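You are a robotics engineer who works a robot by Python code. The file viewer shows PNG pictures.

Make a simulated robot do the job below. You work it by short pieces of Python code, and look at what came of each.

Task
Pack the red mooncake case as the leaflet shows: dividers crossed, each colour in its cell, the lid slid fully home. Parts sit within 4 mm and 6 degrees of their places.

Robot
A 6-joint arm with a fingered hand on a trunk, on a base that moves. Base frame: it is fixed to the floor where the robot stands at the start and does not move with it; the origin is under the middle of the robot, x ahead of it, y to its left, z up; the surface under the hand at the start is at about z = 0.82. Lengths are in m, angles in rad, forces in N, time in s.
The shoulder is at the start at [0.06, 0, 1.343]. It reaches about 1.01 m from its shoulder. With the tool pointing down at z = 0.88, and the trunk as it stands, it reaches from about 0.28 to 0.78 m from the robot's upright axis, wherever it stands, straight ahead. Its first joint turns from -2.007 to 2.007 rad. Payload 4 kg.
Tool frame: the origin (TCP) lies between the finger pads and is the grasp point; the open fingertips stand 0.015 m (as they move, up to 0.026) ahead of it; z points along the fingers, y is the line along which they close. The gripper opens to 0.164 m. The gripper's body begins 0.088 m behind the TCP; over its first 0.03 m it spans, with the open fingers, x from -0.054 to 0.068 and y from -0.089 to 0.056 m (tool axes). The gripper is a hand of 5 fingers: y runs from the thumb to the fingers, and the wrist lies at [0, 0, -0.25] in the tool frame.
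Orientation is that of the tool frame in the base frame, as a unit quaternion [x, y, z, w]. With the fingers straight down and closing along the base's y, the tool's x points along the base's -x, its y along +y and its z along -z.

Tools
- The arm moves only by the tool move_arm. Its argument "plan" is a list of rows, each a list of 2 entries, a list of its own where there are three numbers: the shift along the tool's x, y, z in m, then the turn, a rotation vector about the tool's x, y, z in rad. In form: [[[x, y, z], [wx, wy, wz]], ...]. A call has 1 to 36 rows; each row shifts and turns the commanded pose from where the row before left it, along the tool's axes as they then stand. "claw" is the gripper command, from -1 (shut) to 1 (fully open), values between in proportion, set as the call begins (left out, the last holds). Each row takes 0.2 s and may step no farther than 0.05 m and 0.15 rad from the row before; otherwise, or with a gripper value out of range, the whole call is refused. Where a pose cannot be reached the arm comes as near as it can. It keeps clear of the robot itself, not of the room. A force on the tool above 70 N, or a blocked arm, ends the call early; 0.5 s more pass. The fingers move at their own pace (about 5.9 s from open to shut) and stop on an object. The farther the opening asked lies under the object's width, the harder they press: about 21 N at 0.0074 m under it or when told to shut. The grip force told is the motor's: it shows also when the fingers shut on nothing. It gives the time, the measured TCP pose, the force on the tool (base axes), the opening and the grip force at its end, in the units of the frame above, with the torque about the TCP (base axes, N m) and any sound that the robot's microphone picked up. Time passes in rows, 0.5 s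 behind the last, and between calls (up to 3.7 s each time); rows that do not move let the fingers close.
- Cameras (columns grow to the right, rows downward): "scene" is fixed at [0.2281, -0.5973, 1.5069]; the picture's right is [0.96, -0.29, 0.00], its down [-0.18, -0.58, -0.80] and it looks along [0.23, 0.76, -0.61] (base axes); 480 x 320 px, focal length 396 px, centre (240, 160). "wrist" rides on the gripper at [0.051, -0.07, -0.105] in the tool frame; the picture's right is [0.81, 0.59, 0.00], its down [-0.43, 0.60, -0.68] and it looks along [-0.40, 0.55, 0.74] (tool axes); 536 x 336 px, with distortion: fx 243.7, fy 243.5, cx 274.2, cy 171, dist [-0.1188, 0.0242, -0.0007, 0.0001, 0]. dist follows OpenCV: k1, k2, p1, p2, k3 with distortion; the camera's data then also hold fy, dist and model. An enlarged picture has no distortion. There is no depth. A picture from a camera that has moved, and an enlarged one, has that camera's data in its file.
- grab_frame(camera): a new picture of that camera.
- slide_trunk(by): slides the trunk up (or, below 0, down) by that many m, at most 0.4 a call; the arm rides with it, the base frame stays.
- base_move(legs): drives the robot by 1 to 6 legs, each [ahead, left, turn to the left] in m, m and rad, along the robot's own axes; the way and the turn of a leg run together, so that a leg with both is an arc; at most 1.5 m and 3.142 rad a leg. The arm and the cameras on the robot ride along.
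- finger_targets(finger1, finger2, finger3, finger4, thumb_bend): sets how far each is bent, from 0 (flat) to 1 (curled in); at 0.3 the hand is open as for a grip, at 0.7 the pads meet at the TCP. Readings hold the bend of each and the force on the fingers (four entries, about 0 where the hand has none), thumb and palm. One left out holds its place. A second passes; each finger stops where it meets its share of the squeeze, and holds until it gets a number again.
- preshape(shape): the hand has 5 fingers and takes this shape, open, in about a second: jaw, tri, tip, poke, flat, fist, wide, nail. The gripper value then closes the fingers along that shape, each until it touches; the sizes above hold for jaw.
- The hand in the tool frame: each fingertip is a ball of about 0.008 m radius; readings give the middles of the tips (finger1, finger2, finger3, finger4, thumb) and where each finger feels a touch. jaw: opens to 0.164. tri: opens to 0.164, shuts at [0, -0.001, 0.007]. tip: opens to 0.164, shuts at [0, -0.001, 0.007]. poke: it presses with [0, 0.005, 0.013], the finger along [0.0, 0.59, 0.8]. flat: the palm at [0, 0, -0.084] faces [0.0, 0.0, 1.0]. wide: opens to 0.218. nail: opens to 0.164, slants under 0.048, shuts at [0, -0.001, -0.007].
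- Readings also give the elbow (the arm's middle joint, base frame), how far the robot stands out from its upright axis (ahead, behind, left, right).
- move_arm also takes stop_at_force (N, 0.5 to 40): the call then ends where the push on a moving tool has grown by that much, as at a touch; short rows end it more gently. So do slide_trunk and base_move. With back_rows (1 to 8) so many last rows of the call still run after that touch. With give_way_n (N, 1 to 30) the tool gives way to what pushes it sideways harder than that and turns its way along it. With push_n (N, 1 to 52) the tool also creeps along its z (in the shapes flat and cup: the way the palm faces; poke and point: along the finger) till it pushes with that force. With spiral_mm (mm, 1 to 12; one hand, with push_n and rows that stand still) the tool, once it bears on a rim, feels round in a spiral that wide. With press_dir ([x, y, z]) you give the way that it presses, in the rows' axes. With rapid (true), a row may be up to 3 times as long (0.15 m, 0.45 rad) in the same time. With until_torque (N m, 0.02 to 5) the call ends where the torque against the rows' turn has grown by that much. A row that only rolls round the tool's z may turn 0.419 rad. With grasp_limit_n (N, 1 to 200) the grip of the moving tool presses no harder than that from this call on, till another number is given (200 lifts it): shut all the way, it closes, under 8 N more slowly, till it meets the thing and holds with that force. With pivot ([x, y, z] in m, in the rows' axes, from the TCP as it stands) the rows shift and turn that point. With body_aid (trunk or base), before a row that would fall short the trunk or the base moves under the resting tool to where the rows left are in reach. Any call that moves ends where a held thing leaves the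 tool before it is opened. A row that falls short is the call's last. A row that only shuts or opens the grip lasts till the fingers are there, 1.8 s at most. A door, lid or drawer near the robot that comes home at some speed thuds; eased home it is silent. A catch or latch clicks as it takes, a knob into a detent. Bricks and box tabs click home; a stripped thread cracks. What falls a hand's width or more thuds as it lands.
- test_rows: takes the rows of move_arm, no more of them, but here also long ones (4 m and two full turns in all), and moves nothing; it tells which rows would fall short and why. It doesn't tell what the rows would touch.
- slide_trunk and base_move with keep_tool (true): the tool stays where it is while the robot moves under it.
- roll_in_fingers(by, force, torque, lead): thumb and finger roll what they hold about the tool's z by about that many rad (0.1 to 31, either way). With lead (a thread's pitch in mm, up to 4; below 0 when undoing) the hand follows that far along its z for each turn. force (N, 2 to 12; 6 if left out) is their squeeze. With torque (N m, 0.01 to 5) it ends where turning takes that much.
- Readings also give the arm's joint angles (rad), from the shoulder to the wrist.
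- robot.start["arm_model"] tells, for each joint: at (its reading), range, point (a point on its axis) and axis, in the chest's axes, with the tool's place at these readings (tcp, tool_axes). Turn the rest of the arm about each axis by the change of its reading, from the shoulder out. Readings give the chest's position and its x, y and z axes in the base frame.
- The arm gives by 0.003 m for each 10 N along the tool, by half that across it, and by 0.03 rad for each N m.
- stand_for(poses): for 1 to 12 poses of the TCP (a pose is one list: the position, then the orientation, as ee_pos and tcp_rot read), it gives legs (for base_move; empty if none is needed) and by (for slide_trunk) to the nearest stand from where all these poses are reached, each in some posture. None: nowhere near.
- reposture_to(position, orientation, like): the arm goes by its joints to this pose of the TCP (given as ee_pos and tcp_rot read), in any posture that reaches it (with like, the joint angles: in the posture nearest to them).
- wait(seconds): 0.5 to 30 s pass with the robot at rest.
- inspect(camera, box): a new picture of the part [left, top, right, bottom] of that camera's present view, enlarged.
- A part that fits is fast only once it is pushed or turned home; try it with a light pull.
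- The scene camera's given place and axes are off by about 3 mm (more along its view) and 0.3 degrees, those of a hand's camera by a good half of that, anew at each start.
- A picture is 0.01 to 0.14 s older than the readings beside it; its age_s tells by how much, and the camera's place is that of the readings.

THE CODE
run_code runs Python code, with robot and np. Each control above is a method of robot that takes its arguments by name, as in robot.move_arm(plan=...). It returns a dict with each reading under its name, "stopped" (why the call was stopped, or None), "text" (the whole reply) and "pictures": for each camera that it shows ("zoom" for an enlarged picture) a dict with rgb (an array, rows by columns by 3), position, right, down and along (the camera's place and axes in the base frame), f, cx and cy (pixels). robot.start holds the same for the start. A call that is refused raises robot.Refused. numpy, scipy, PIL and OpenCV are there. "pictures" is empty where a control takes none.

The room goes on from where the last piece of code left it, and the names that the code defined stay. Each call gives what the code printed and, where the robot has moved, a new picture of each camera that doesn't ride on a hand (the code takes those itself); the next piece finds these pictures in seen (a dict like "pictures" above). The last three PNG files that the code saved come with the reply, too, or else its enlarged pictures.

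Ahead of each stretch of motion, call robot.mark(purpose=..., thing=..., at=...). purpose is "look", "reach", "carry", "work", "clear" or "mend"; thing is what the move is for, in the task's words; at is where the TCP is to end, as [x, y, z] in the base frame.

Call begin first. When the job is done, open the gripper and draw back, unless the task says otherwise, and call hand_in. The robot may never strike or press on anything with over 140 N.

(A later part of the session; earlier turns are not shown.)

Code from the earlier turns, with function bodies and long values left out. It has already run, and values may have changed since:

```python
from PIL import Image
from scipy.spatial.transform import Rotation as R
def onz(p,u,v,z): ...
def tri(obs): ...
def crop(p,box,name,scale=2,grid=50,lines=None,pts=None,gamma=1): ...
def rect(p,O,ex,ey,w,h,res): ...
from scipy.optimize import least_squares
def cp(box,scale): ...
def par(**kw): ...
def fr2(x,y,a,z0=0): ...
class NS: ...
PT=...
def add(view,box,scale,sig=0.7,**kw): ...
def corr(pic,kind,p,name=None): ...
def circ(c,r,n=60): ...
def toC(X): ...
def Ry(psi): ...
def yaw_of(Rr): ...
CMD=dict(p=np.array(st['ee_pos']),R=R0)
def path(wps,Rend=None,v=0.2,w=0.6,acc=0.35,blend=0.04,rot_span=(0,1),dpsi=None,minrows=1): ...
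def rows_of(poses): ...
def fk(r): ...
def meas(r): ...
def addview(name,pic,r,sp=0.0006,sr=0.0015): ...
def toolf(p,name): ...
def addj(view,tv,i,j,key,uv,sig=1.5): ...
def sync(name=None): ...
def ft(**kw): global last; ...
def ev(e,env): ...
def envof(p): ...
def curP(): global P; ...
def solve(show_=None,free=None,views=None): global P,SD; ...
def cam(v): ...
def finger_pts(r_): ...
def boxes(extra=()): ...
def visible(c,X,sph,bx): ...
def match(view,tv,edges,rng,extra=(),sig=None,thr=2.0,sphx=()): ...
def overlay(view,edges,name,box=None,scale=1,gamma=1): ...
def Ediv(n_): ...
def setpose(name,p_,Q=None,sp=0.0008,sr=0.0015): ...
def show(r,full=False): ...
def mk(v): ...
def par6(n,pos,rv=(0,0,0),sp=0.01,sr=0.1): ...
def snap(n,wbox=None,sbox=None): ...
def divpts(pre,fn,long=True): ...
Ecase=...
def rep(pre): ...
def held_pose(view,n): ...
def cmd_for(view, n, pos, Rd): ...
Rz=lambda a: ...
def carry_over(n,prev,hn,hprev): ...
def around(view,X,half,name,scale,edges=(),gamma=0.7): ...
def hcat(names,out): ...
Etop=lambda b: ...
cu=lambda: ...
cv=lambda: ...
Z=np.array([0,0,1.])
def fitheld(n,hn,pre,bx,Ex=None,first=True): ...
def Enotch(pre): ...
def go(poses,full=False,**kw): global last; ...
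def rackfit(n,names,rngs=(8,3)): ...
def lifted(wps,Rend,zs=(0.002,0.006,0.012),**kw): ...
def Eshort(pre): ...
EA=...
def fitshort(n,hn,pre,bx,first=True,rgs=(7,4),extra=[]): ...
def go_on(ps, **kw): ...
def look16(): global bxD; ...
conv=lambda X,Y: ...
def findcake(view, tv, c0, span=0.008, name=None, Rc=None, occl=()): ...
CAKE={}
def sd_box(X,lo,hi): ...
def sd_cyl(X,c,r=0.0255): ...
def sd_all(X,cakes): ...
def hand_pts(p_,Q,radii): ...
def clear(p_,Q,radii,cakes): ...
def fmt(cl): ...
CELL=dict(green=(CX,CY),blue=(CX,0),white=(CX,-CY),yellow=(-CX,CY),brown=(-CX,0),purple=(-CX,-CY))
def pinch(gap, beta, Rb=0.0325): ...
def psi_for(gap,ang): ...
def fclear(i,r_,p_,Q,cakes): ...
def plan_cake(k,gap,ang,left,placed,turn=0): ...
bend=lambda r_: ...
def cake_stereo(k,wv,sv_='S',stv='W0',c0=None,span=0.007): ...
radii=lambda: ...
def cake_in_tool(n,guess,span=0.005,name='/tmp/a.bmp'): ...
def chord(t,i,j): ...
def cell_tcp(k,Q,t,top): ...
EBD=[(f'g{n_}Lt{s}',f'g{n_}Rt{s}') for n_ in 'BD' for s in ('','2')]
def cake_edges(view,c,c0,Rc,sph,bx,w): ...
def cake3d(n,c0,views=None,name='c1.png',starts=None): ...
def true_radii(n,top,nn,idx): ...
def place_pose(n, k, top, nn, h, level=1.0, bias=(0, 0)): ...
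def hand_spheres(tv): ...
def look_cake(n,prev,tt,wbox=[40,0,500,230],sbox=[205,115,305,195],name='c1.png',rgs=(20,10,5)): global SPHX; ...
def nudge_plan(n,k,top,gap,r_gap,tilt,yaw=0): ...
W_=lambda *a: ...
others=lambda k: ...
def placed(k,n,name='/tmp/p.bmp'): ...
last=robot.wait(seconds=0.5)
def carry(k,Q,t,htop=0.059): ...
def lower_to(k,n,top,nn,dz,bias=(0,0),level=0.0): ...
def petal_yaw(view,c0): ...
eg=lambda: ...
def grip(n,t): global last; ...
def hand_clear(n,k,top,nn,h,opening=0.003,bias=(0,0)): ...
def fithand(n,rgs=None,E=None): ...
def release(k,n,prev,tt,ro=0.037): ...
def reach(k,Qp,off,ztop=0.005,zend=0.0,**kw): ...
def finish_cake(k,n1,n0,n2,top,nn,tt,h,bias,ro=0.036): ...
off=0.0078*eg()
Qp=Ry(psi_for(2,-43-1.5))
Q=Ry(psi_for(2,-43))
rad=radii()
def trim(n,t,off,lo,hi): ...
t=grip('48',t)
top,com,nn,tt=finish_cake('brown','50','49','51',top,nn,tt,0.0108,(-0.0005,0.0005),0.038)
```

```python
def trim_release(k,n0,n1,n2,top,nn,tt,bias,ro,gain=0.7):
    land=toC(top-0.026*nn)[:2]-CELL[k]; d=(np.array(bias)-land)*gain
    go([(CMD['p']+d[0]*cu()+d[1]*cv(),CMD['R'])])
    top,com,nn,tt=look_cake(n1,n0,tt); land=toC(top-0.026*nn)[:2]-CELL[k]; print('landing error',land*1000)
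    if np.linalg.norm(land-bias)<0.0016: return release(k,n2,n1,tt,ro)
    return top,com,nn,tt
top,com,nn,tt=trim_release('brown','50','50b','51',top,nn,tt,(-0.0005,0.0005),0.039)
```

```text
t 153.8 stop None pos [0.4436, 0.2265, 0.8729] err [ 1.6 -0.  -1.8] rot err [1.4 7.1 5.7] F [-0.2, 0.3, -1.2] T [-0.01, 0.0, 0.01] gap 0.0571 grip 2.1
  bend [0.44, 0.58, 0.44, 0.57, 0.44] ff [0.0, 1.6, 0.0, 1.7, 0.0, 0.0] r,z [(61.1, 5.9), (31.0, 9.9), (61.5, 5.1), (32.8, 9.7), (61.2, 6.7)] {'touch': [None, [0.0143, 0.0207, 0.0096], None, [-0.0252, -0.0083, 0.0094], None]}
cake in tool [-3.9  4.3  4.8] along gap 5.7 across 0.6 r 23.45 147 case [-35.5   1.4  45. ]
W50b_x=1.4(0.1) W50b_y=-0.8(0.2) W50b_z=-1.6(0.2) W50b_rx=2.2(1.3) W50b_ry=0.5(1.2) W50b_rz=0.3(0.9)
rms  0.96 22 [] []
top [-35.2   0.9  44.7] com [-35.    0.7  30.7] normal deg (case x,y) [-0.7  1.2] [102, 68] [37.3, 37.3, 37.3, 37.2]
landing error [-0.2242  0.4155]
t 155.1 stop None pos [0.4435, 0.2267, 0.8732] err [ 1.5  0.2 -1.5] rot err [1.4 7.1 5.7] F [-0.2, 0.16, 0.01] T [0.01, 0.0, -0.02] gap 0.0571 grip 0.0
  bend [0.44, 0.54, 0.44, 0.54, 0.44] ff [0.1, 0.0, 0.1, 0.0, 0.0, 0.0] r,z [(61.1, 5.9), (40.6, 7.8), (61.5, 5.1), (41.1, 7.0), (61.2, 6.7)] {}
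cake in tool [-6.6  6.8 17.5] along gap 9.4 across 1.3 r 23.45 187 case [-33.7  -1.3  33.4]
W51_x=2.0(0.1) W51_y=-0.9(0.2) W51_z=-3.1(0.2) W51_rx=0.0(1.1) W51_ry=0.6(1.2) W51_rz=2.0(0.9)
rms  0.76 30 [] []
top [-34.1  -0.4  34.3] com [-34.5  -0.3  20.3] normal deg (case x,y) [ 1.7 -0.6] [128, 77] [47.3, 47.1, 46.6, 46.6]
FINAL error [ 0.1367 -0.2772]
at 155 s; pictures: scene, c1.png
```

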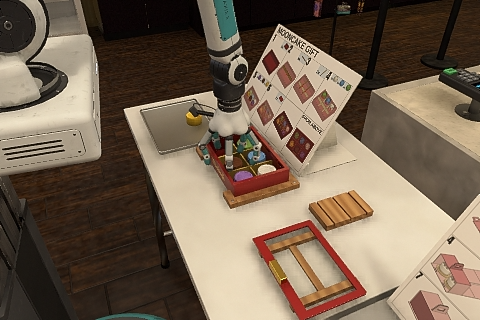

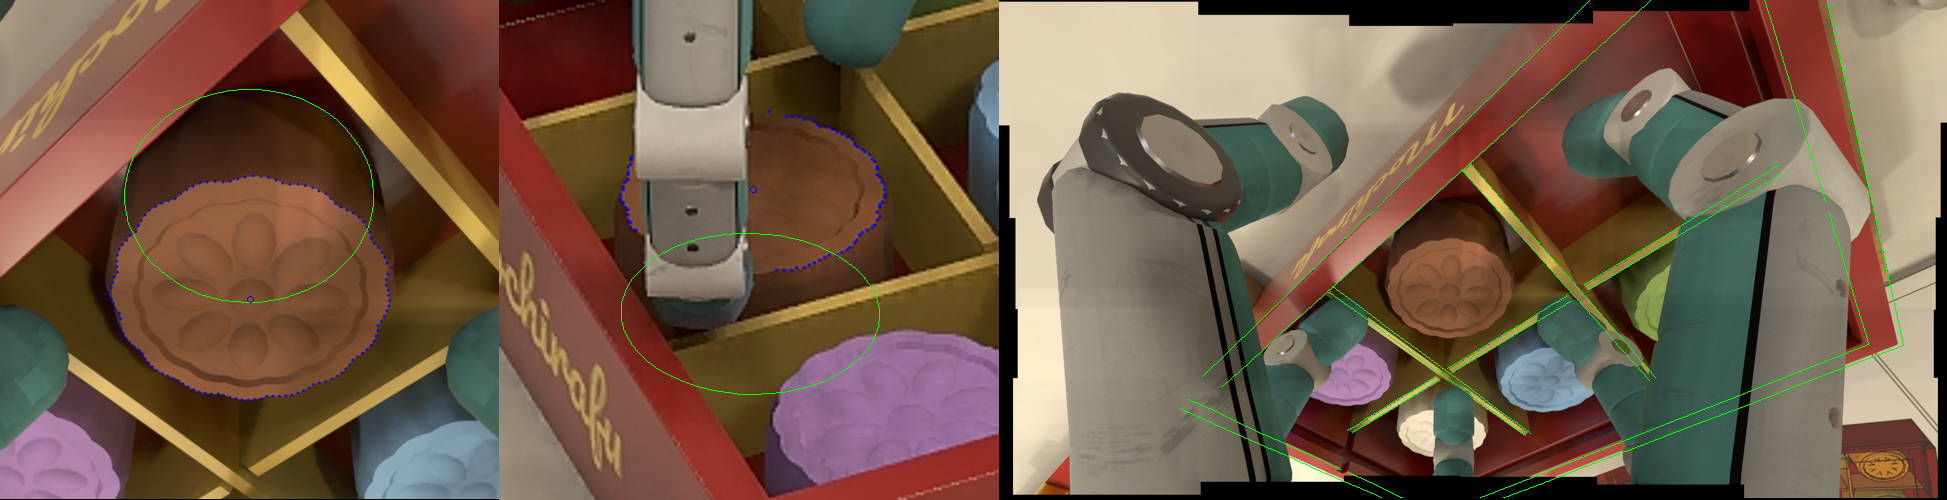

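```python
del CAKE['brown']; BIAS_T=np.array([0.0012,0.0,-0.0015]); BIAS=np.array([0.0018,-0.0008,-0.0015])
off=0.0068*eg(); Qp=Ry(psi_for(2,-49+11.5)); Q=Ry(psi_for(2,-49))
r=reach('yellow',Qp,off,ztop=0.0053)
snap('52',[190,70,370,200],None); t=cake_in_tool('52',off+[0,0,.005])
t=trim('52b',t,off,0.0055,0.0078)
t=grip('53',t)
r=carry('yellow',Q,t,0.058)
top,com,nn,tt=look_cake('54','51',t); chord(tt,1,3)
for h in (.009,.011): print(h,hand_clear('54','yellow',top,nn,h,0.003))
```

```text
[ 4. 14. 35. 37. 36. 34. 36. 34. 50. 56. 55. 44. 23. 12.  8.  6.  6.  6.]
t 159.0 stop None pos [0.3912, 0.5007, 0.8592] err [ 1.2 -0.5 -1.4] rot err [-1.6  4.2  0.3] F [0.3, 0.7, 0.0] T [-0.01, 0.02, -0.01] gap 0.0571 grip 0.0
  bend [0.44, 0.54, 0.44, 0.54, 0.44] ff [0.1, 0.0, 0.0, 0.0, 0.0, 0.0] r,z [(61.1, 5.9), (41.1, 5.7), (61.5, 5.1), (41.1, 7.0), (61.2, 6.7)] {}
cake in tool [-5.1  5.8  4.9] along gap 7.7 across 0.7 r 23.46 183 case [-53.1 280.3  33.5]
t 160.3 stop None pos [0.3914, 0.5008, 0.8595] err [ 1.4 -0.4 -1.1] rot err [-0.3  5.6 -1.2] F [-0.11, -0.26, 0.08] T [-0.03, -0.01, -0.04] gap 0.0571 grip 2.0
  bend [0.44, 0.57, 0.44, 0.57, 0.44] ff [0.0, 1.6, 0.0, 1.7, 0.1, 0.0] r,z [(61.1, 5.9), (32.3, 8.8), (61.5, 5.1), (32.4, 9.5), (61.2, 6.7)] {'touch': [None, [0.0136, 0.0208, 0.0097], None, [-0.0254, -0.0082, 0.0085], None]}
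t 160.8 stop None pos [0.3913, 0.5009, 0.8595] err [ 1.3 -0.3 -1.1] rot err [-0.3  5.6 -1.2] F [0.01, -0.24, 0.17] T [0.01, 0.0, -0.01] gap 0.0571 grip 1.9
  bend [0.44, 0.58, 0.44, 0.57, 0.44] ff [0.1, 2.1, 0.0, 2.0, 0.1, 0.1] r,z [(61.1, 5.9), (31.4, 9.6), (61.5, 5.1), (32.2, 9.2), (61.2, 6.7)] {'touch': [None, [0.0142, 0.0215, 0.0093], None, [-0.0239, -0.0084, 0.0093], None]}
cake in tool [-4.2  6.   6.3] along gap 7.3 across -0.1 r 23.42 145 case [-53.  281.2  32.1]
ball dist 0.03094387280534108 0.030129772975637487 angles -148.05752149467452 38.920075801532946 beta 3.488798648103753
17 finger 6.7 cake [ 5.  7. 11. 15. 27. 48. 71. 74. 74. 52. 27. 19. 19. 13.  7.  6.  6.]
t 164.5 stop None pos [0.4348, 0.2951, 0.8832] err [ 1.8  0.1 -4.8] rot err [-1.5 -1.3  0.1] F [-0.3, -0.1, -0.9] T [0.01, 0.03, 0.01] gap 0.0571 grip 1.8
  bend [0.44, 0.58, 0.44, 0.57, 0.44] ff [0.0, 2.0, 0.0, 1.9, 0.1, 0.0] r,z [(61.1, 5.9), (31.4, 9.6), (61.5, 5.1), (32.2, 9.2), (61.2, 6.7)] {'touch': [None, [0.0141, 0.021, 0.009], None, [-0.0242, -0.0072, 0.0094], None]}
cake in tool [-3.1  4.5  4.3] along gap 5.4 across -0.1 r 23.49 145 case [-35.9  70.9  57.9]
W54_x=2.8(0.2) W54_y=0.0(0.2) W54_z=-3.9(0.4) W54_rx=5.0(2.0) W54_ry=-0.6(1.5) W54_rz=0.1(0.9)
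rms  0.97 28 [] []
top [-34.7  71.6  57.1] com [-34.7  71.3  43.1] normal deg (case x,y) [0.3 1.5] [99, 50] [32.4, 32.3, 32.1, 32.1]
ball dist 0.030394476845669486 0.03100321388659813 angles 42.2949377675723 -151.3891866291907 beta 6.842062198381498
0.009 wall 16.1 | div -1.7 w1.7 | div -1.5 | div 0.8 w1.5 | wall 13.2
0.011 wall 16.1 | div -0.3 w2.6 | div 0.4 | div 1.9 w2.1 | wall 13.2
at 165 s; pictures: scene, c1.png
```

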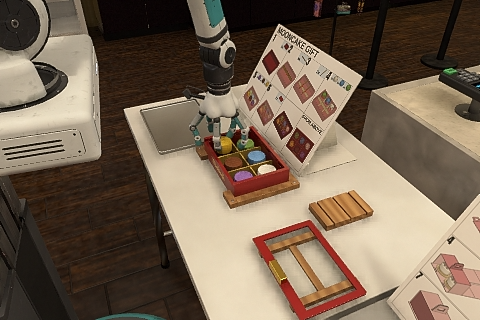

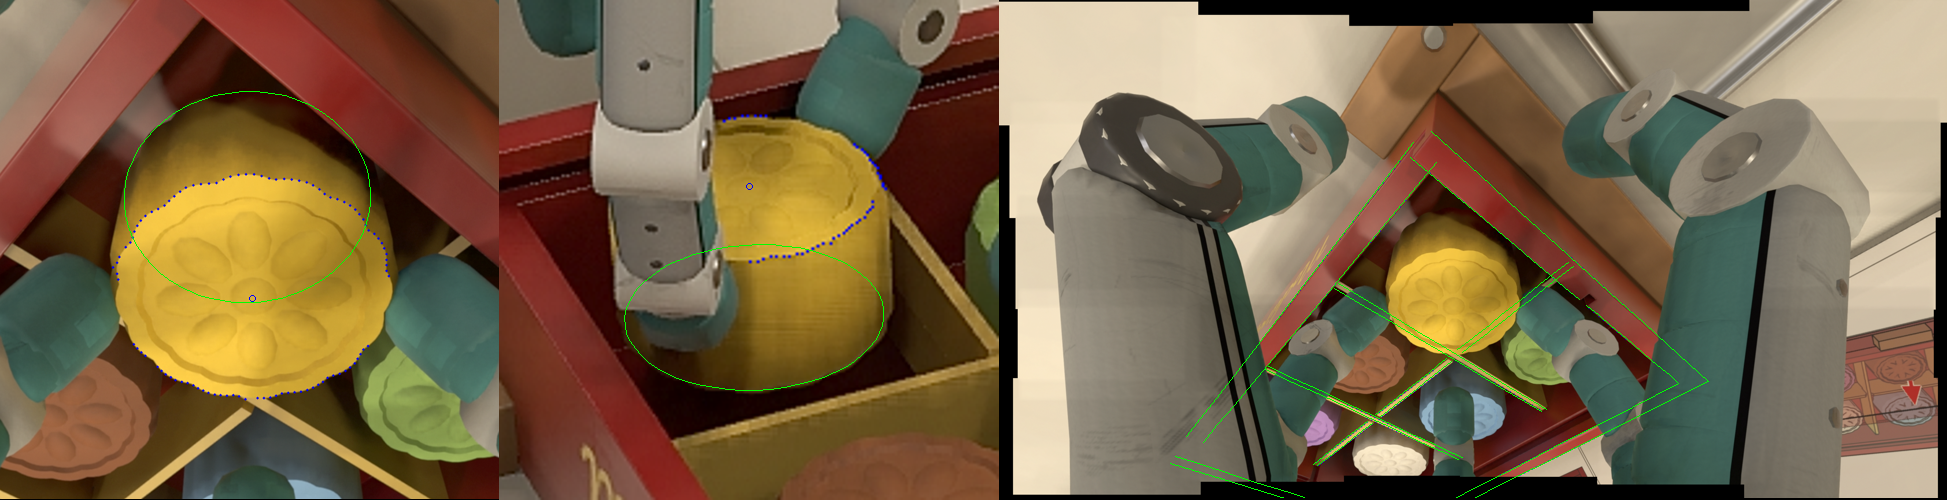

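```python
top,com,nn,tt=finish_cake('yellow','55','54','56',top,nn,tt,0.012,(-0.0005,0.0),0.036)
```

```text
release height 12.0
t 166.0 stop None pos [0.4353, 0.2915, 0.8745] err [ 2.4 -1.7 -2.2] rot err [-1.5 -1.3  1.6] F [-1.1, -0.1, -1.3] T [0.03, 0.0, -0.01] gap 0.0571 grip 1.4
  bend [0.44, 0.58, 0.44, 0.57, 0.44] ff [0.1, 2.0, 0.1, 1.8, 0.0, 0.0] r,z [(61.1, 5.9), (31.4, 9.6), (61.5, 5.1), (32.2, 9.2), (61.2, 6.7)] {'touch': [None, [0.0142, 0.0207, 0.0089], None, [-0.0238, -0.0078, 0.0086], None]}
cake in tool [-3.2  3.9  3.6] along gap 5.0 across 0.3 r 23.47 147 case [-36.2  68.8  47.9]
W55_x=2.5(0.2) W55_y=-0.6(0.2) W55_z=-2.5(0.4) W55_rx=-0.4(1.3) W55_ry=1.1(1.5) W55_rz=-3.4(1.1)
rms  1.08 26 [] []
top [-35.6  68.2  47. ] com [-35.7  67.7  33. ] normal deg (case x,y) [0.1 1.8] [101, 52] [35.6, 35.6, 35.6, 35.3]
landing error [-1.0191 -1.8217] height 0.013231756861762312
at 166 s; pictures: scene, c1.png
```

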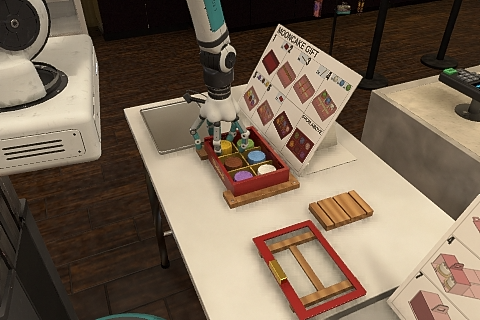

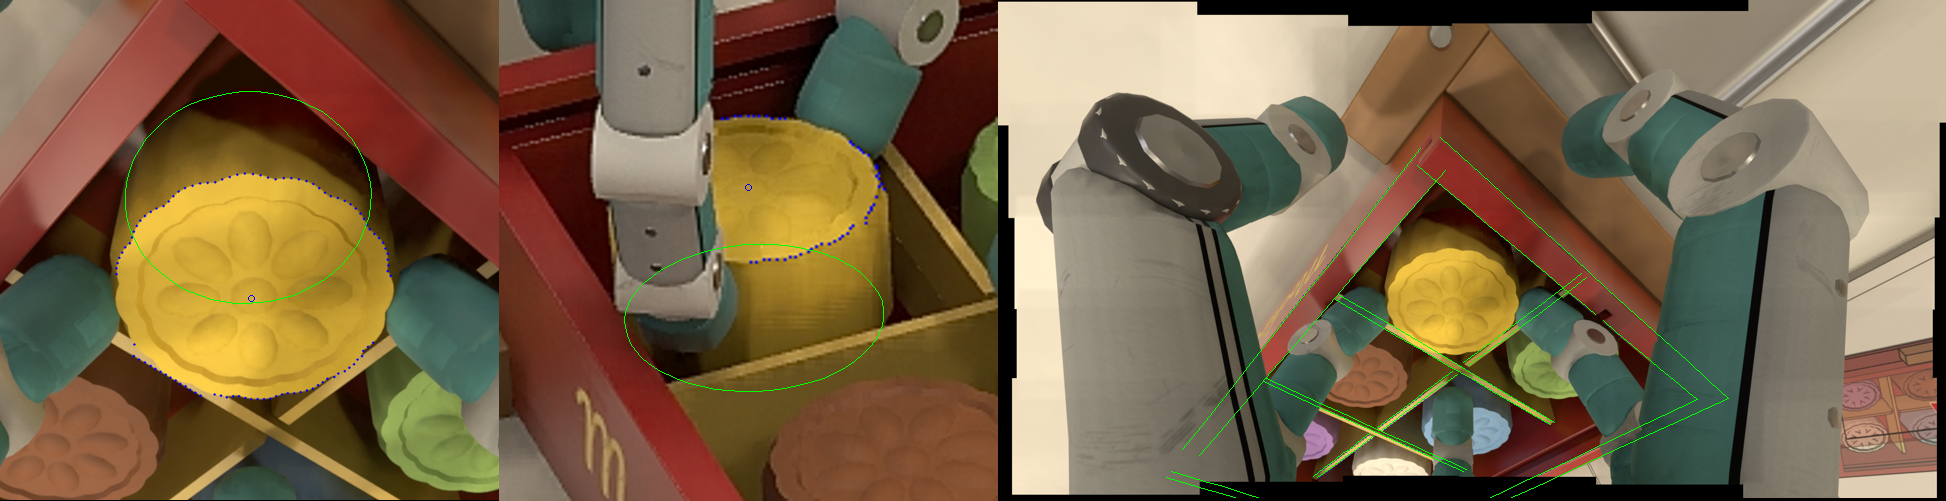

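```python
top,com,nn,tt=trim_release('yellow','55','55b','56',top,nn,tt,(-0.0005,0.0002),0.036)
```

```text
t 166.5 stop None pos [0.4345, 0.2932, 0.8748] err [ 1.4 -1.4 -1.9] rot err [-1.5 -1.3  1.6] F [0.1, 0.4, -0.2] T [-0.03, 0.0, -0.02] gap 0.0571 grip 1.6
  bend [0.44, 0.58, 0.44, 0.57, 0.44] ff [0.1, 2.0, 0.0, 1.9, 0.0, 0.0] r,z [(61.1, 5.9), (31.4, 9.6), (61.5, 5.1), (32.2, 9.2), (61.2, 6.7)] {'touch': [None, [0.0144, 0.0203, 0.0091], None, [-0.0242, -0.0078, 0.0088], None]}
cake in tool [-3.3  4.   3.8] along gap 5.2 across 0.3 r 23.51 133 case [-36.3  69.9  48.6]
W55b_x=2.2(0.2) W55b_y=-0.6(0.2) W55b_z=-1.6(0.3) W55b_rx=-0.4(1.2) W55b_ry=1.1(1.5) W55b_rz=-3.4(1.0)
rms  0.83 28 [] []
top [-35.7  69.4  47.9] com [-35.7  69.   33.9] normal deg (case x,y) [0.3 1.9] [100, 54] [33.6, 33.6, 33.6, 33.6]
landing error [-1.1209 -0.5897]
t 167.7 stop None pos [0.4345, 0.2931, 0.875] err [ 1.4 -1.5 -1.7] rot err [-1.5 -1.3  1.6] F [-0.08, -0.02, -0.25] T [-0.02, -0.01, -0.03] gap 0.0571 grip 0.0
  bend [0.44, 0.56, 0.44, 0.56, 0.44] ff [0.1, 0.1, 0.0, 0.0, 0.1, 0.1] r,z [(61.1, 5.9), (38.0, 7.4), (61.5, 5.1), (36.3, 7.4), (61.2, 6.7)] {}
cake in tool [-4.5  6.7 19.4] along gap 8.0 across -0.3 r 23.43 192 case [-34.2  68.2  33.5]
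W56_x=2.1(0.2) W56_y=-0.7(0.2) W56_z=-1.6(0.3) W56_rx=-1.2(1.3) W56_ry=0.8(1.4) W56_rz=-3.3(1.1)
rms  0.93 30 [] []
top [-34.4  68.5  34. ] com [-34.4  68.5  20. ] normal deg (case x,y) [ 0.2 -0.1] [128, 73] [46.2, 46.2, 46.2, 46.2]
FINAL error [ 0.2442 -0.6585]
at 168 s; pictures: scene, c1.png
```

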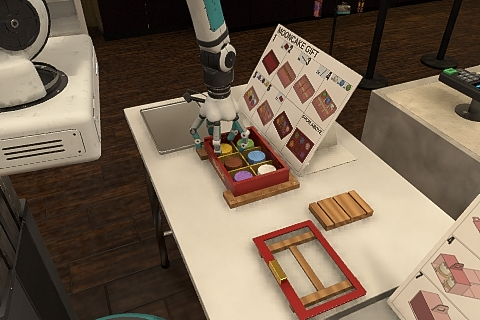

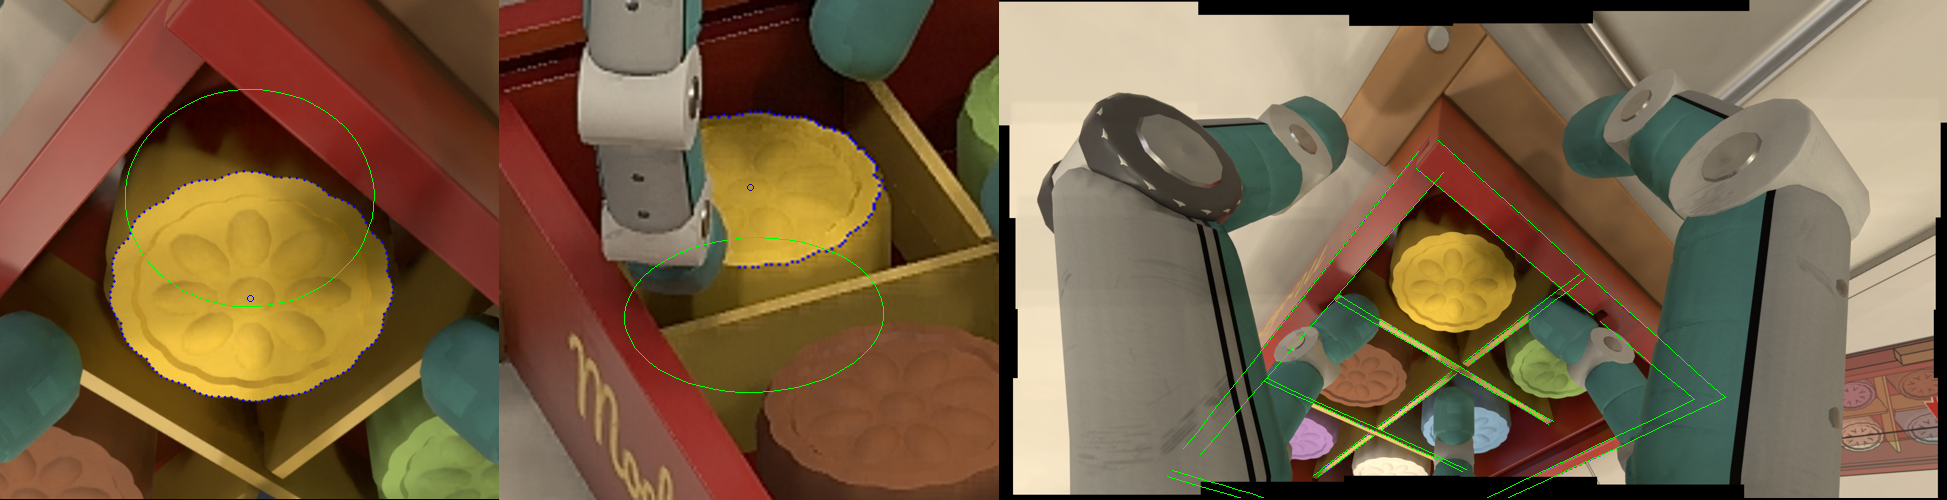

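```python
CAKE.clear()
def ik(p_,Q,r0):
    r1=dict(r0); idx=[0,1,3,4,5,6]
    def res(x):
        j=np.zeros(7); j[idx]=x; r1['joint angles']=j; a,b=fk(r1); return np.r_[a-p_,(b*Q.inv()).as_rotvec()*.3]
    so=least_squares(res,np.array(r0['joint angles'])[idx]); return so.x,so.cost
print(last['joint angles'],last['chest position'],last['trunk travel left (down, up)'])
QL=Ry(P.cyaw-np.pi/2)
for dz in (0,-0.1,-0.2):
    r0=dict(last); r0['chest position']=np.array(last['chest position'])+dz*Z
    for x_ in (-0.225,-0.068):
        for tl_ in (0,0.12):
            Q=R.from_rotvec(-cv()*tl_)*QL; print(dz,x_,tl_,np.round(ik(P.C(x_,0,.066),Q,r0)[0],2))
for tl_ in (0,0.12):
    Q=R.from_rotvec(-cv()*tl_)*QL
    print(robot.test_rows(plan=rows_of([(CMD['p']+.05*Z,CMD['R']),(P.L(P.hu,0,.04),QL),(P.L(P.hu,0,.09),Q),(P.C(-.23,-.25,.08),Q),(P.C(-.23,-.12,.08),Q),(P.C(-.23,0,.066),Q),(P.C(-.068,0,.066),Q)]))['text'])
around('W15b',ev('lBL',envof(P)),110,'/tmp/a.bmp',2.5); around('W11',ev('lBL',envof(P)),110,'/tmp/b.bmp',2.5); around('S',ev('lBR',envof(P)),25,'/tmp/c.bmp',11); hcat(['/tmp/a.bmp','/tmp/b.bmp','/tmp/c.bmp'],'c1.png')
```

```text
[-0.661, 0.997, 0.0, 1.847, 0.005, 0.295, 0.759] [0.0014, 0.0034, 1.342] [-0.871, 0.119]
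0 -0.225 0 [-0.77  0.85  2.41 -0.01 -0.13  0.66]
0 -0.225 0.12 [-0.84  0.87  2.46  0.28 -0.29  0.45]
0 -0.068 0 [-0.54  0.91  2.05  0.01  0.19  0.41]
0 -0.068 0.12 [-0.57  0.89  2.12 -1.27  0.05  1.72]
-0.1 -0.225 0 [-0.77  0.48  2.55  0.01  0.1   0.64]
-0.1 -0.225 0.12 [-0.84  0.47  2.61  1.11 -0.09 -0.39]
-0.1 -0.068 0 [-0.54  0.63  2.16  0.    0.35  0.42]
-0.1 -0.068 0.12 [-0.57  0.6   2.24 -0.26  0.2   0.71]
-0.2 -0.225 0 [-0.77  0.1   2.61  0.    0.43  0.65]
-0.2 -0.225 0.12 [-0.84  0.06  2.67 -0.25  0.33  0.95]
-0.2 -0.068 0 [-0.54  0.37  2.2   0.    0.57  0.42]
-0.2 -0.068 0.12 [-0.57  0.32  2.29 -0.12  0.43  0.56]
would fall short: row 5 (row 5: joint 3 at its end (1 is at the shoulder); short by 0.098 m and 0.0 rad; another posture of the arm reaches the last pose; with body_aid the robot looks for a place from which the rows are in reach)
fingertips at the last pose, as now bent (base frame): [[0.391, 0.271, 0.88], [0.444, 0.242, 0.879], [0.471, 0.187, 0.88], [0.41, 0.18, 0.879], [0.357, 0.209, 0.879]]
would fall short: row 4, 5, 6, 7 (row 4: joint 6 at its end (1 is at the shoulder); short by 0.114 m and 0.017 rad; another posture of the arm reaches the last pose; with body_aid the robot looks for a place from which the rows are in reach)
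fingertips at the last pose, as now bent (base frame): [[0.392, 0.271, 0.878], [0.445, 0.242, 0.883], [0.471, 0.187, 0.886], [0.411, 0.18, 0.878], [0.358, 0.209, 0.872]]
at 168 s; pictures: scene, c1.png
```

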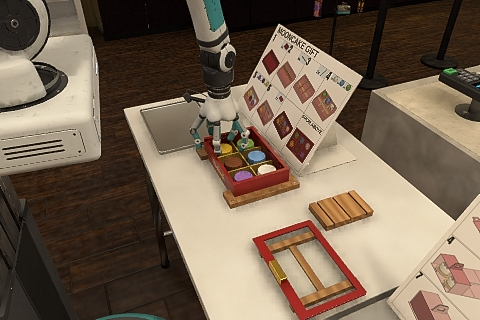

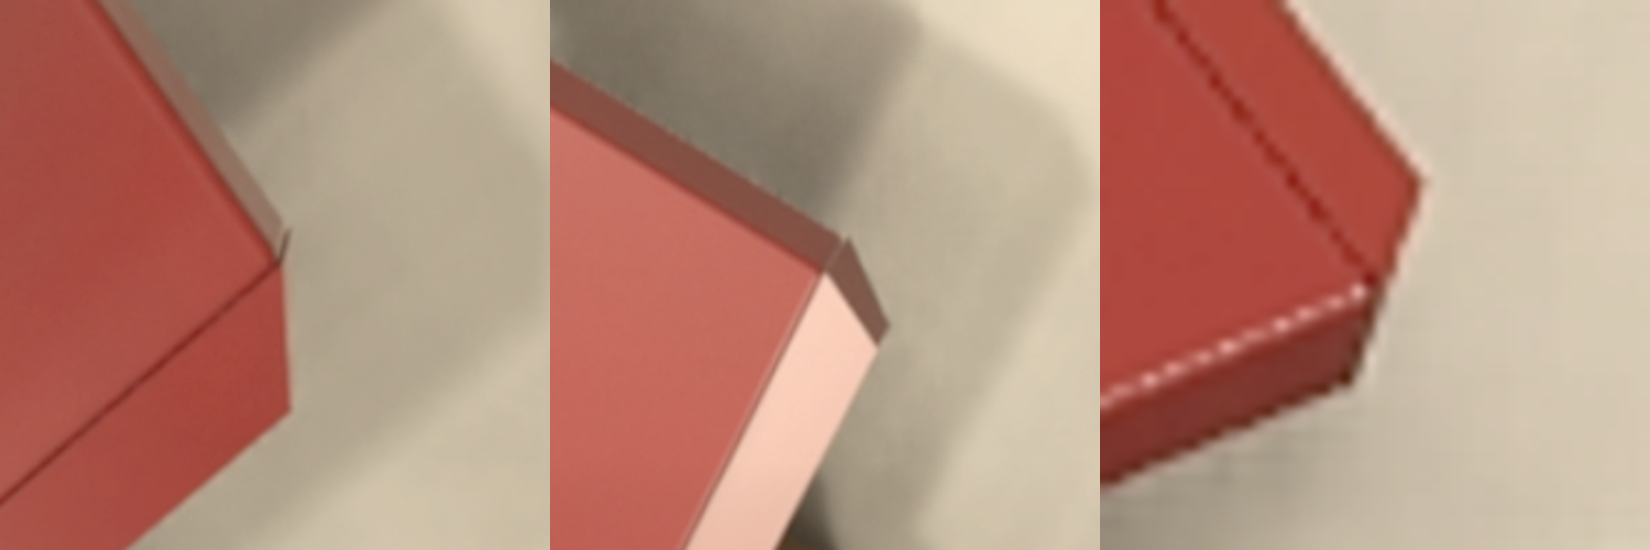

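```python
def base_overlay(v,name,scale):
    c=cam(v); ls=[]
    for cx_,z_ in [(0,0),(-0.2,0),(0,0.3)]:
        X=circ([cx_,0,z_],0.308,100); X=X[(X-c['position'])@c['along']>0.1]; ls.append(X)
    H,W=c['rgb'].shape[:2]; crop(c,[0,H//3,W//2,H],name,scale,grid=0,lines=ls,gamma=.6)
base_overlay('W12','/tmp/a.bmp',.45); base_overlay('W16','/tmp/b.bmp',.45); hcat(['/tmp/a.bmp','/tmp/b.bmp'],'c1.png')
for v,q in [('W12',(60/.45,580/.45)),('W12',(100/.45,680/.45)),('W16',(60/.4,560/.4))]:
    print([onz(cam(v),*q,z_).round(2) for z_ in (0,.3,.6)])
s=robot.grab_frame(camera='scene')['pictures']['scene']; crop(s,[0,0,480,320],'c2.png',2,grid=0,gamma=.6,lines=[circ([-.2,0,0],.308),circ([0,0,0],.308)])
pose=lambda p_,Q:list(map(float,p_))+list(map(float,Q.as_quat()))
print(robot.stand_for(poses=[pose(P.L(P.hu,0,.036),QL),pose(P.C(-.23,-.12,.09),R.from_rotvec(-cv()*.1)*QL),pose(P.C(-.23,0,.066),R.from_rotvec(-cv()*.1)*QL),pose(P.C(-.068,0,.066),QL)])['text'])
```

```text
[array([-1.24,  0.12,  0.  ]), array([-0.73,  0.19,  0.3 ]), array([-0.21,  0.25,  0.6 ])]
[array([-1.51, -0.12,  0.  ]), array([-0.92,  0.01,  0.3 ]), array([-0.32,  0.15,  0.6 ])]
[array([-1.41, -0.21, -0.  ]), array([-0.83, -0.06,  0.3 ]), array([-0.26,  0.09,  0.6 ])]
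legs: []
by: 0.1
at 168 s; pictures: scene, c1.png, c2.png
```

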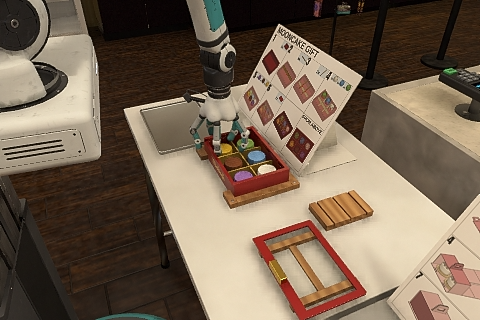

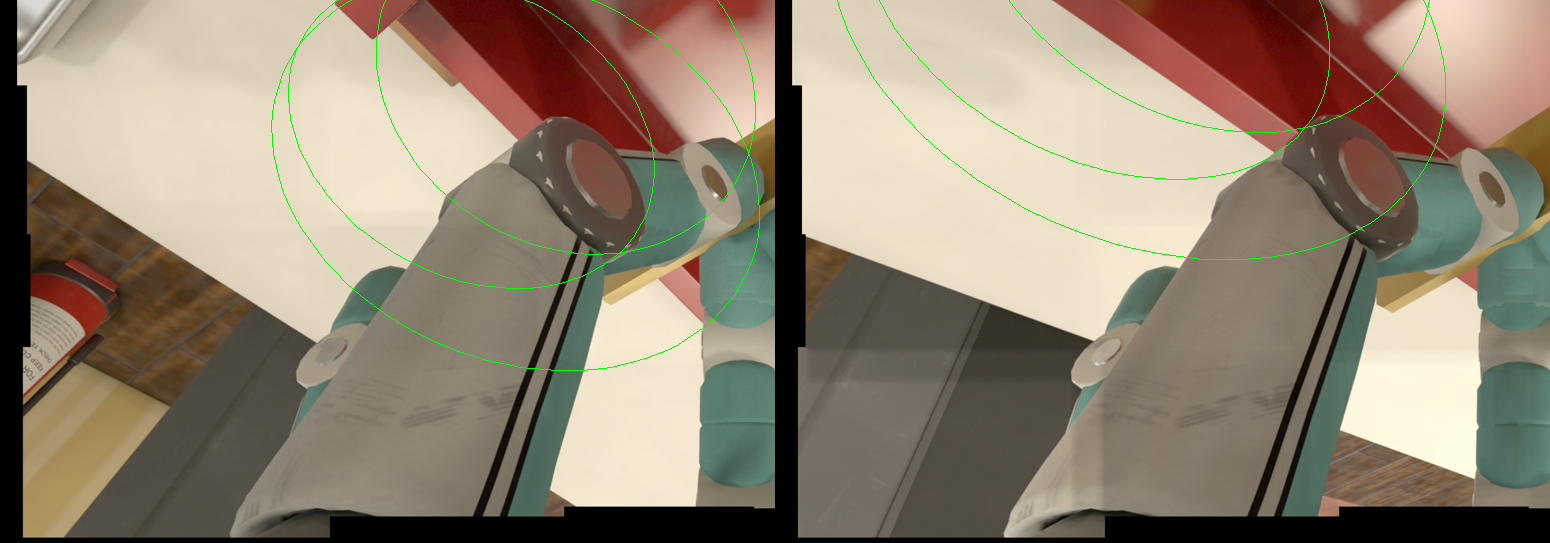

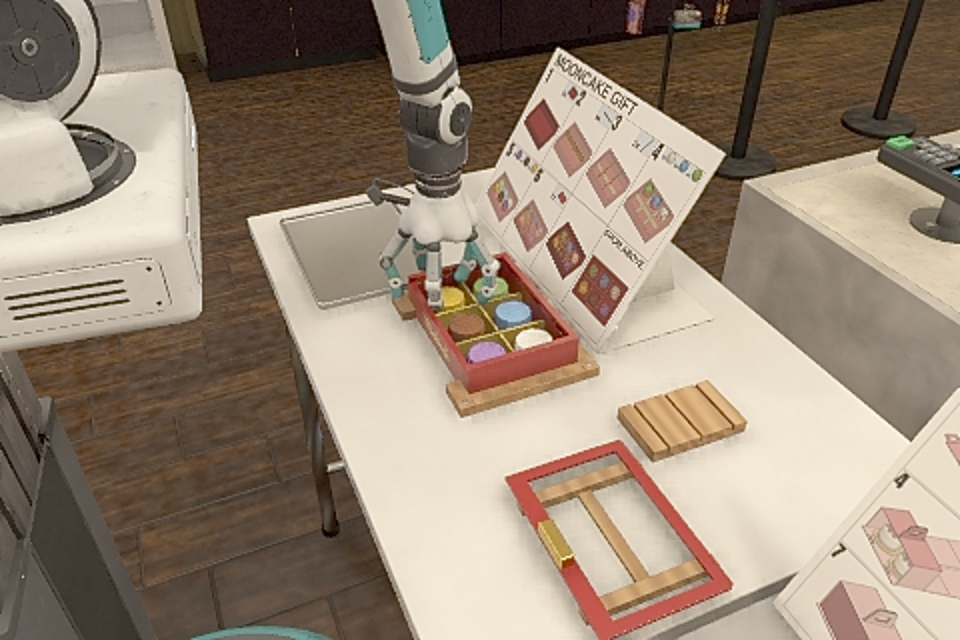

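```python
p0=CMD['p'].copy()
robot.mark(purpose='clear',thing='yellow mooncake',at=(p0+0.06*Z).tolist())
r=go(path([p0+0.06*Z],v=0.1,acc=0.2),grasp_limit_n=200)
gL=P.L(P.hu+0.0015,0,P.lz+P.hH+0.002)
robot.mark(purpose='reach',thing='lid',at=gL.tolist())
last=robot.base_move(legs=[[-0.2,0,0]],keep_tool=True); show(last,True)
```

```text
t 169.2 stop None pos [0.4354, 0.2935, 0.936] err [ 2.3 -1.1 -0.7] rot err [0.  0.  1.6] F [-0.5, 0.1, -0.4] T [-0.01, 0.02, 0.0] gap 0.0571 grip 0.1
  bend [0.44, 0.56, 0.44, 0.56, 0.44] ff [0.1, 0.1, 0.1, 0.0, 0.1, 0.1] r,z [(61.1, 5.9), (38.0, 7.4), (61.5, 5.1), (36.3, 7.4), (61.2, 6.7)] {}
t 173.9 stop None pos [0.43, 0.2961, 0.9342] err [-3.1  1.5 -2.5] rot err [-1.3  1.5  8.6] F [-0.7, 1.3, 0.4] T [0.0, -0.05, 0.01] gap 0.0571 grip 0.0
  bend [0.44, 0.56, 0.44, 0.56, 0.44] ff [0.0, 0.0, 0.1, 0.0, 0.0, 0.0] r,z [(61.1, 5.9), (38.0, 7.4), (61.5, 5.1), (36.3, 7.4), (61.2, 6.7)] {}
time: 173.9
ee_pos: [0.43, 0.2961, 0.9342]
tcp_rot: [0.74, 0.672, -0.001, 0.0]
force: [-0.7, 1.3, 0.4]
ft_torque: [0.0, -0.05, 0.01]
finger_gap: 0.0571
finger_force: 0.0
shape: fingers
bend: [0.44, 0.56, 0.44, 0.56, 0.44]
finger forces: [0.0, 0.0, 0.1, 0.0, 0.0, 0.0]
fingertips: [[0.0582, -0.0187, 0.0059], [0.0221, 0.0309, 0.0074], [-0.0356, 0.0502, 0.0051], [-0.0349, -0.01, 0.0074], [0.0, -0.0612, 0.0067]]
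joint angles: [-0.469, 1.141, 0.0, 1.243, 0.002, 0.754, 0.571]
elbow: [0.1577, 0.1548, 1.4511]
trunk travel left (down, up): [-0.871, 0.119]
robot x, y, heading: [-0.2058, -0.0002, 0.002]
stands out: [0.708, 0.311, 0.381, 0.308]
chest position: [-0.2001, 0.0018, 1.343]
chest axes: [[1.0, 0.006, -0.002], [-0.006, 1.0, -0.0021], [0.002, 0.0021, 1.0]]
at 174 s; pictures: scene
```

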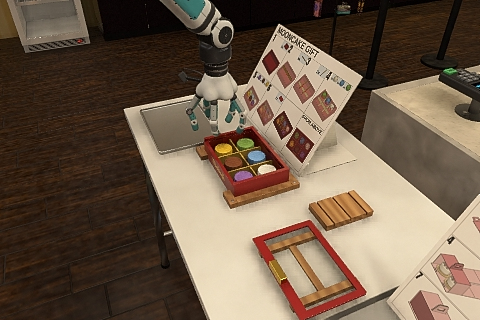

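```python
CMD['p'],CMD['R']=meas(last)
snap('60',[40,0,500,260],[195,115,305,205]); setpose('W60',CMD['p'],sp=0.003,sr=0.004); SPHX=[]
fithand('60')
def all_cakes(n,wrist=True):
    fs=[]
    for k in ['green','blue','white','yellow','brown','purple']:
        c0=placed(k,n,'/tmp/%s.bmp'%k); fs.append('/tmp/%s.bmp'%k)
        if wrist:
            a,ra,na=findcake('W'+n,'W'+n,c0,0.002); print('    wrist',np.round((toC(a)[:2]-CELL[k])*1000,1),round(ra*1000,1),na)
    hcat(fs,'/tmp/all.bmp'); im=Image.open('/tmp/all.bmp'); im.resize((1620,270),Image.LANCZOS).save('c2.png')
all_cakes('60'); overlay('W60',Ecase+EA+EBD,'c1.png',scale=0.35,gamma=.8)
```

```text
W60_x=0.3(0.5) W60_y=0.9(0.3) W60_z=-0.4(0.7) W60_rx=0.3(1.8) W60_ry=1.4(2.9) W60_rz=-0.2(1.2)
rms  0.9 36 [] []
green error mm [-1.7 -1. ] 2.0 23.5 177
    wrist [-1.4 -1.4] 23.5 135
blue error mm [ 1.1 -0.4] 1.2 23.4 189
    wrist [ 1.5 -0.9] 23.5 159
white error mm [-0.8  0.7] 1.0 23.5 124
    wrist [-0.3  0.2] 23.5 156
yellow error mm [ 0.2 -0.2] 0.3 23.5 190
    wrist [ 0.4 -0.7] 23.5 191
brown error mm [ 0.5 -0.3] 0.6 23.3 192
    wrist [ 0.8 -0.7] 23.4 128
purple error mm [ 0.7 -0.1] 0.7 23.5 123
    wrist [ 1.2 -0.2] 23.5 15
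at 174 s; pictures: c2.png, c1.png
```

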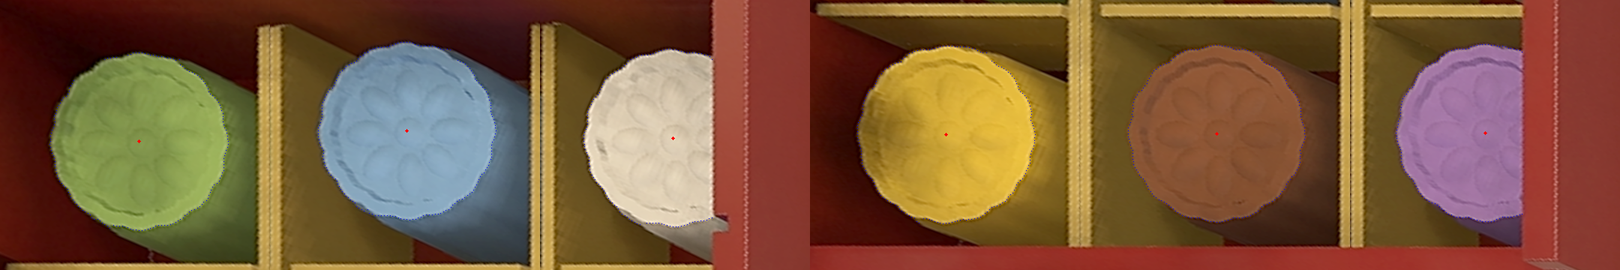

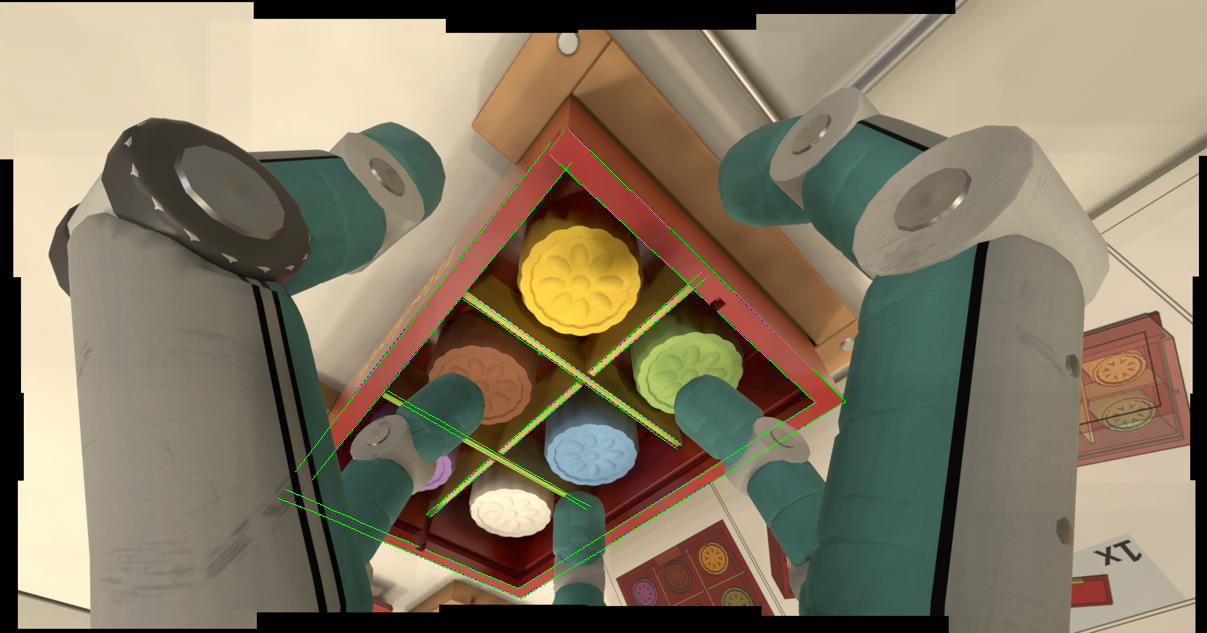

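```python
last=robot.preshape(shape='tri'); show(last)
claw=lambda w_:2*w_/0.164-1
QLid=Ry(P.lyaw-np.pi/2)
ps=path([np.r_[gL[:2],CMD['p'][2]-0.01],gL+0.022*Z],QLid,v=0.13,acc=0.2,blend=0.05); print(len(ps))
r=go(ps,claw=claw(0.036))
Elid=lambda p:[(p+'FL',p+'BL'),(p+'FL',p+'FR'),(p+'FR',p+'BR'),(p+'wFL',p+'wBL'),(p+'wBL',p+'wBR'),(p+'wFL',p+'wFR'),(p+'wFR',p+'wBR'),(p+'nL',p+'nR')]
par(lc=(.005,.002),lc2=(.004,.002),lb=(.001,.0005))
def lidpts(p,fn):
    for s,sn in [('','L'),('-','R')]:
        PT[p+'F'+sn]=f'{fn},-lD,{s}lL,0)';PT[p+'B'+sn]=f'{fn},lD,{s}lL,0)';PT[p+'wF'+sn]=f'{fn},-lw1,{s}lwL,0)';PT[p+'wB'+sn]=f'{fn},lw2,{s}lwL,0)';PT[p+'n'+sn]=f'{fn},lD+lc,{s}(lL-lc2),-lb)'
        PT[p+'F'+sn+'b']=f'{fn},-lD,{s}lL,-lt)';PT[p+'B'+sn+'b']=f'{fn},lD,{s}lL,-lt)';PT[p+'wF'+sn+'b']=f'{fn},-lw1,{s}lwL,-lt)';PT[p+'wB'+sn+'b']=f'{fn},lw2,{s}lwL,-lt)'
        for s2,n2 in [('-','F'),('+','B')]: PT[p+'h'+n2+sn]=f'{fn},hu{s2}hD,{s}hL,hH)'
    return [(fn,'-lD,-lL,-lt','-lw1,lL,0'),(fn,'lw2,-lL,-lt','lD,lL,0'),(fn,'-lD,lwL,-lt','lD,lL,0'),(fn,'-lD,-lL,-lt','lD,-lwL,0'),(fn,'hu-hD-.001,-hL-.001,0','hu+hD+.001,hL+.001,hH')]
par6('gL',toC(P.L(0,0,P.lz)),(0,0,P.lyaw-P.cyaw),sp=(.003,.003,.0003),sr=(.0005,.0005,.02)); bxL=lidpts('gL','G("gL"')
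snap('61',[40,0,500,260],[245,215,375,320]); setpose('W61',CMD['p'],sp=0.002,sr=0.003); curP()
overlay('W61',Elid('gL')+[('gLhFL','gLhFR'),('gLhBL','gLhBR'),('gLhFL','gLhBL')],'c1.png',scale=0.4); overlay('S61',Elid('gL'),'c2.png',scale=1)
```

```text
t 174.8 stop None pos [0.4298, 0.2963, 0.9345] err [-0.3  0.4 -0.7] rot err [-0.9 -1.9  0.4] F [0.7, 0.2, 1.4] T [0.02, 0.0, 0.0] gap 0.1594 grip 0.1
  bend [0.09, 0.31, 0.3, 0.09, 0.31] ff [0.0, 0.0, 0.0, 0.1, 0.1, 0.0] r,z [(114.2, -7.1), (89.1, 7.4), (89.6, 7.1), (115.5, -8.2), (89.7, 6.8)] {}
22
t 180.3 stop None pos [0.4388, -0.1417, 0.8797] err [-1.3  1.1 -0.3] rot err [ 4.2  1.6 -3.5] F [0.0, 0.0, -1.0] T [-0.04, 0.02, 0.01] gap 0.0358 grip 0.1
  bend [0.0, 0.61, 0.61, 0.0, 0.61] ff [0.0, 0.0, 0.0, 0.0, 0.0, 0.0] r,z [(118.7, -11.0), (26.1, 6.9), (25.5, 7.8), (115.5, -8.2), (26.4, 6.6)] {}
at 180 s; pictures: scene, c1.png, c2.png
```

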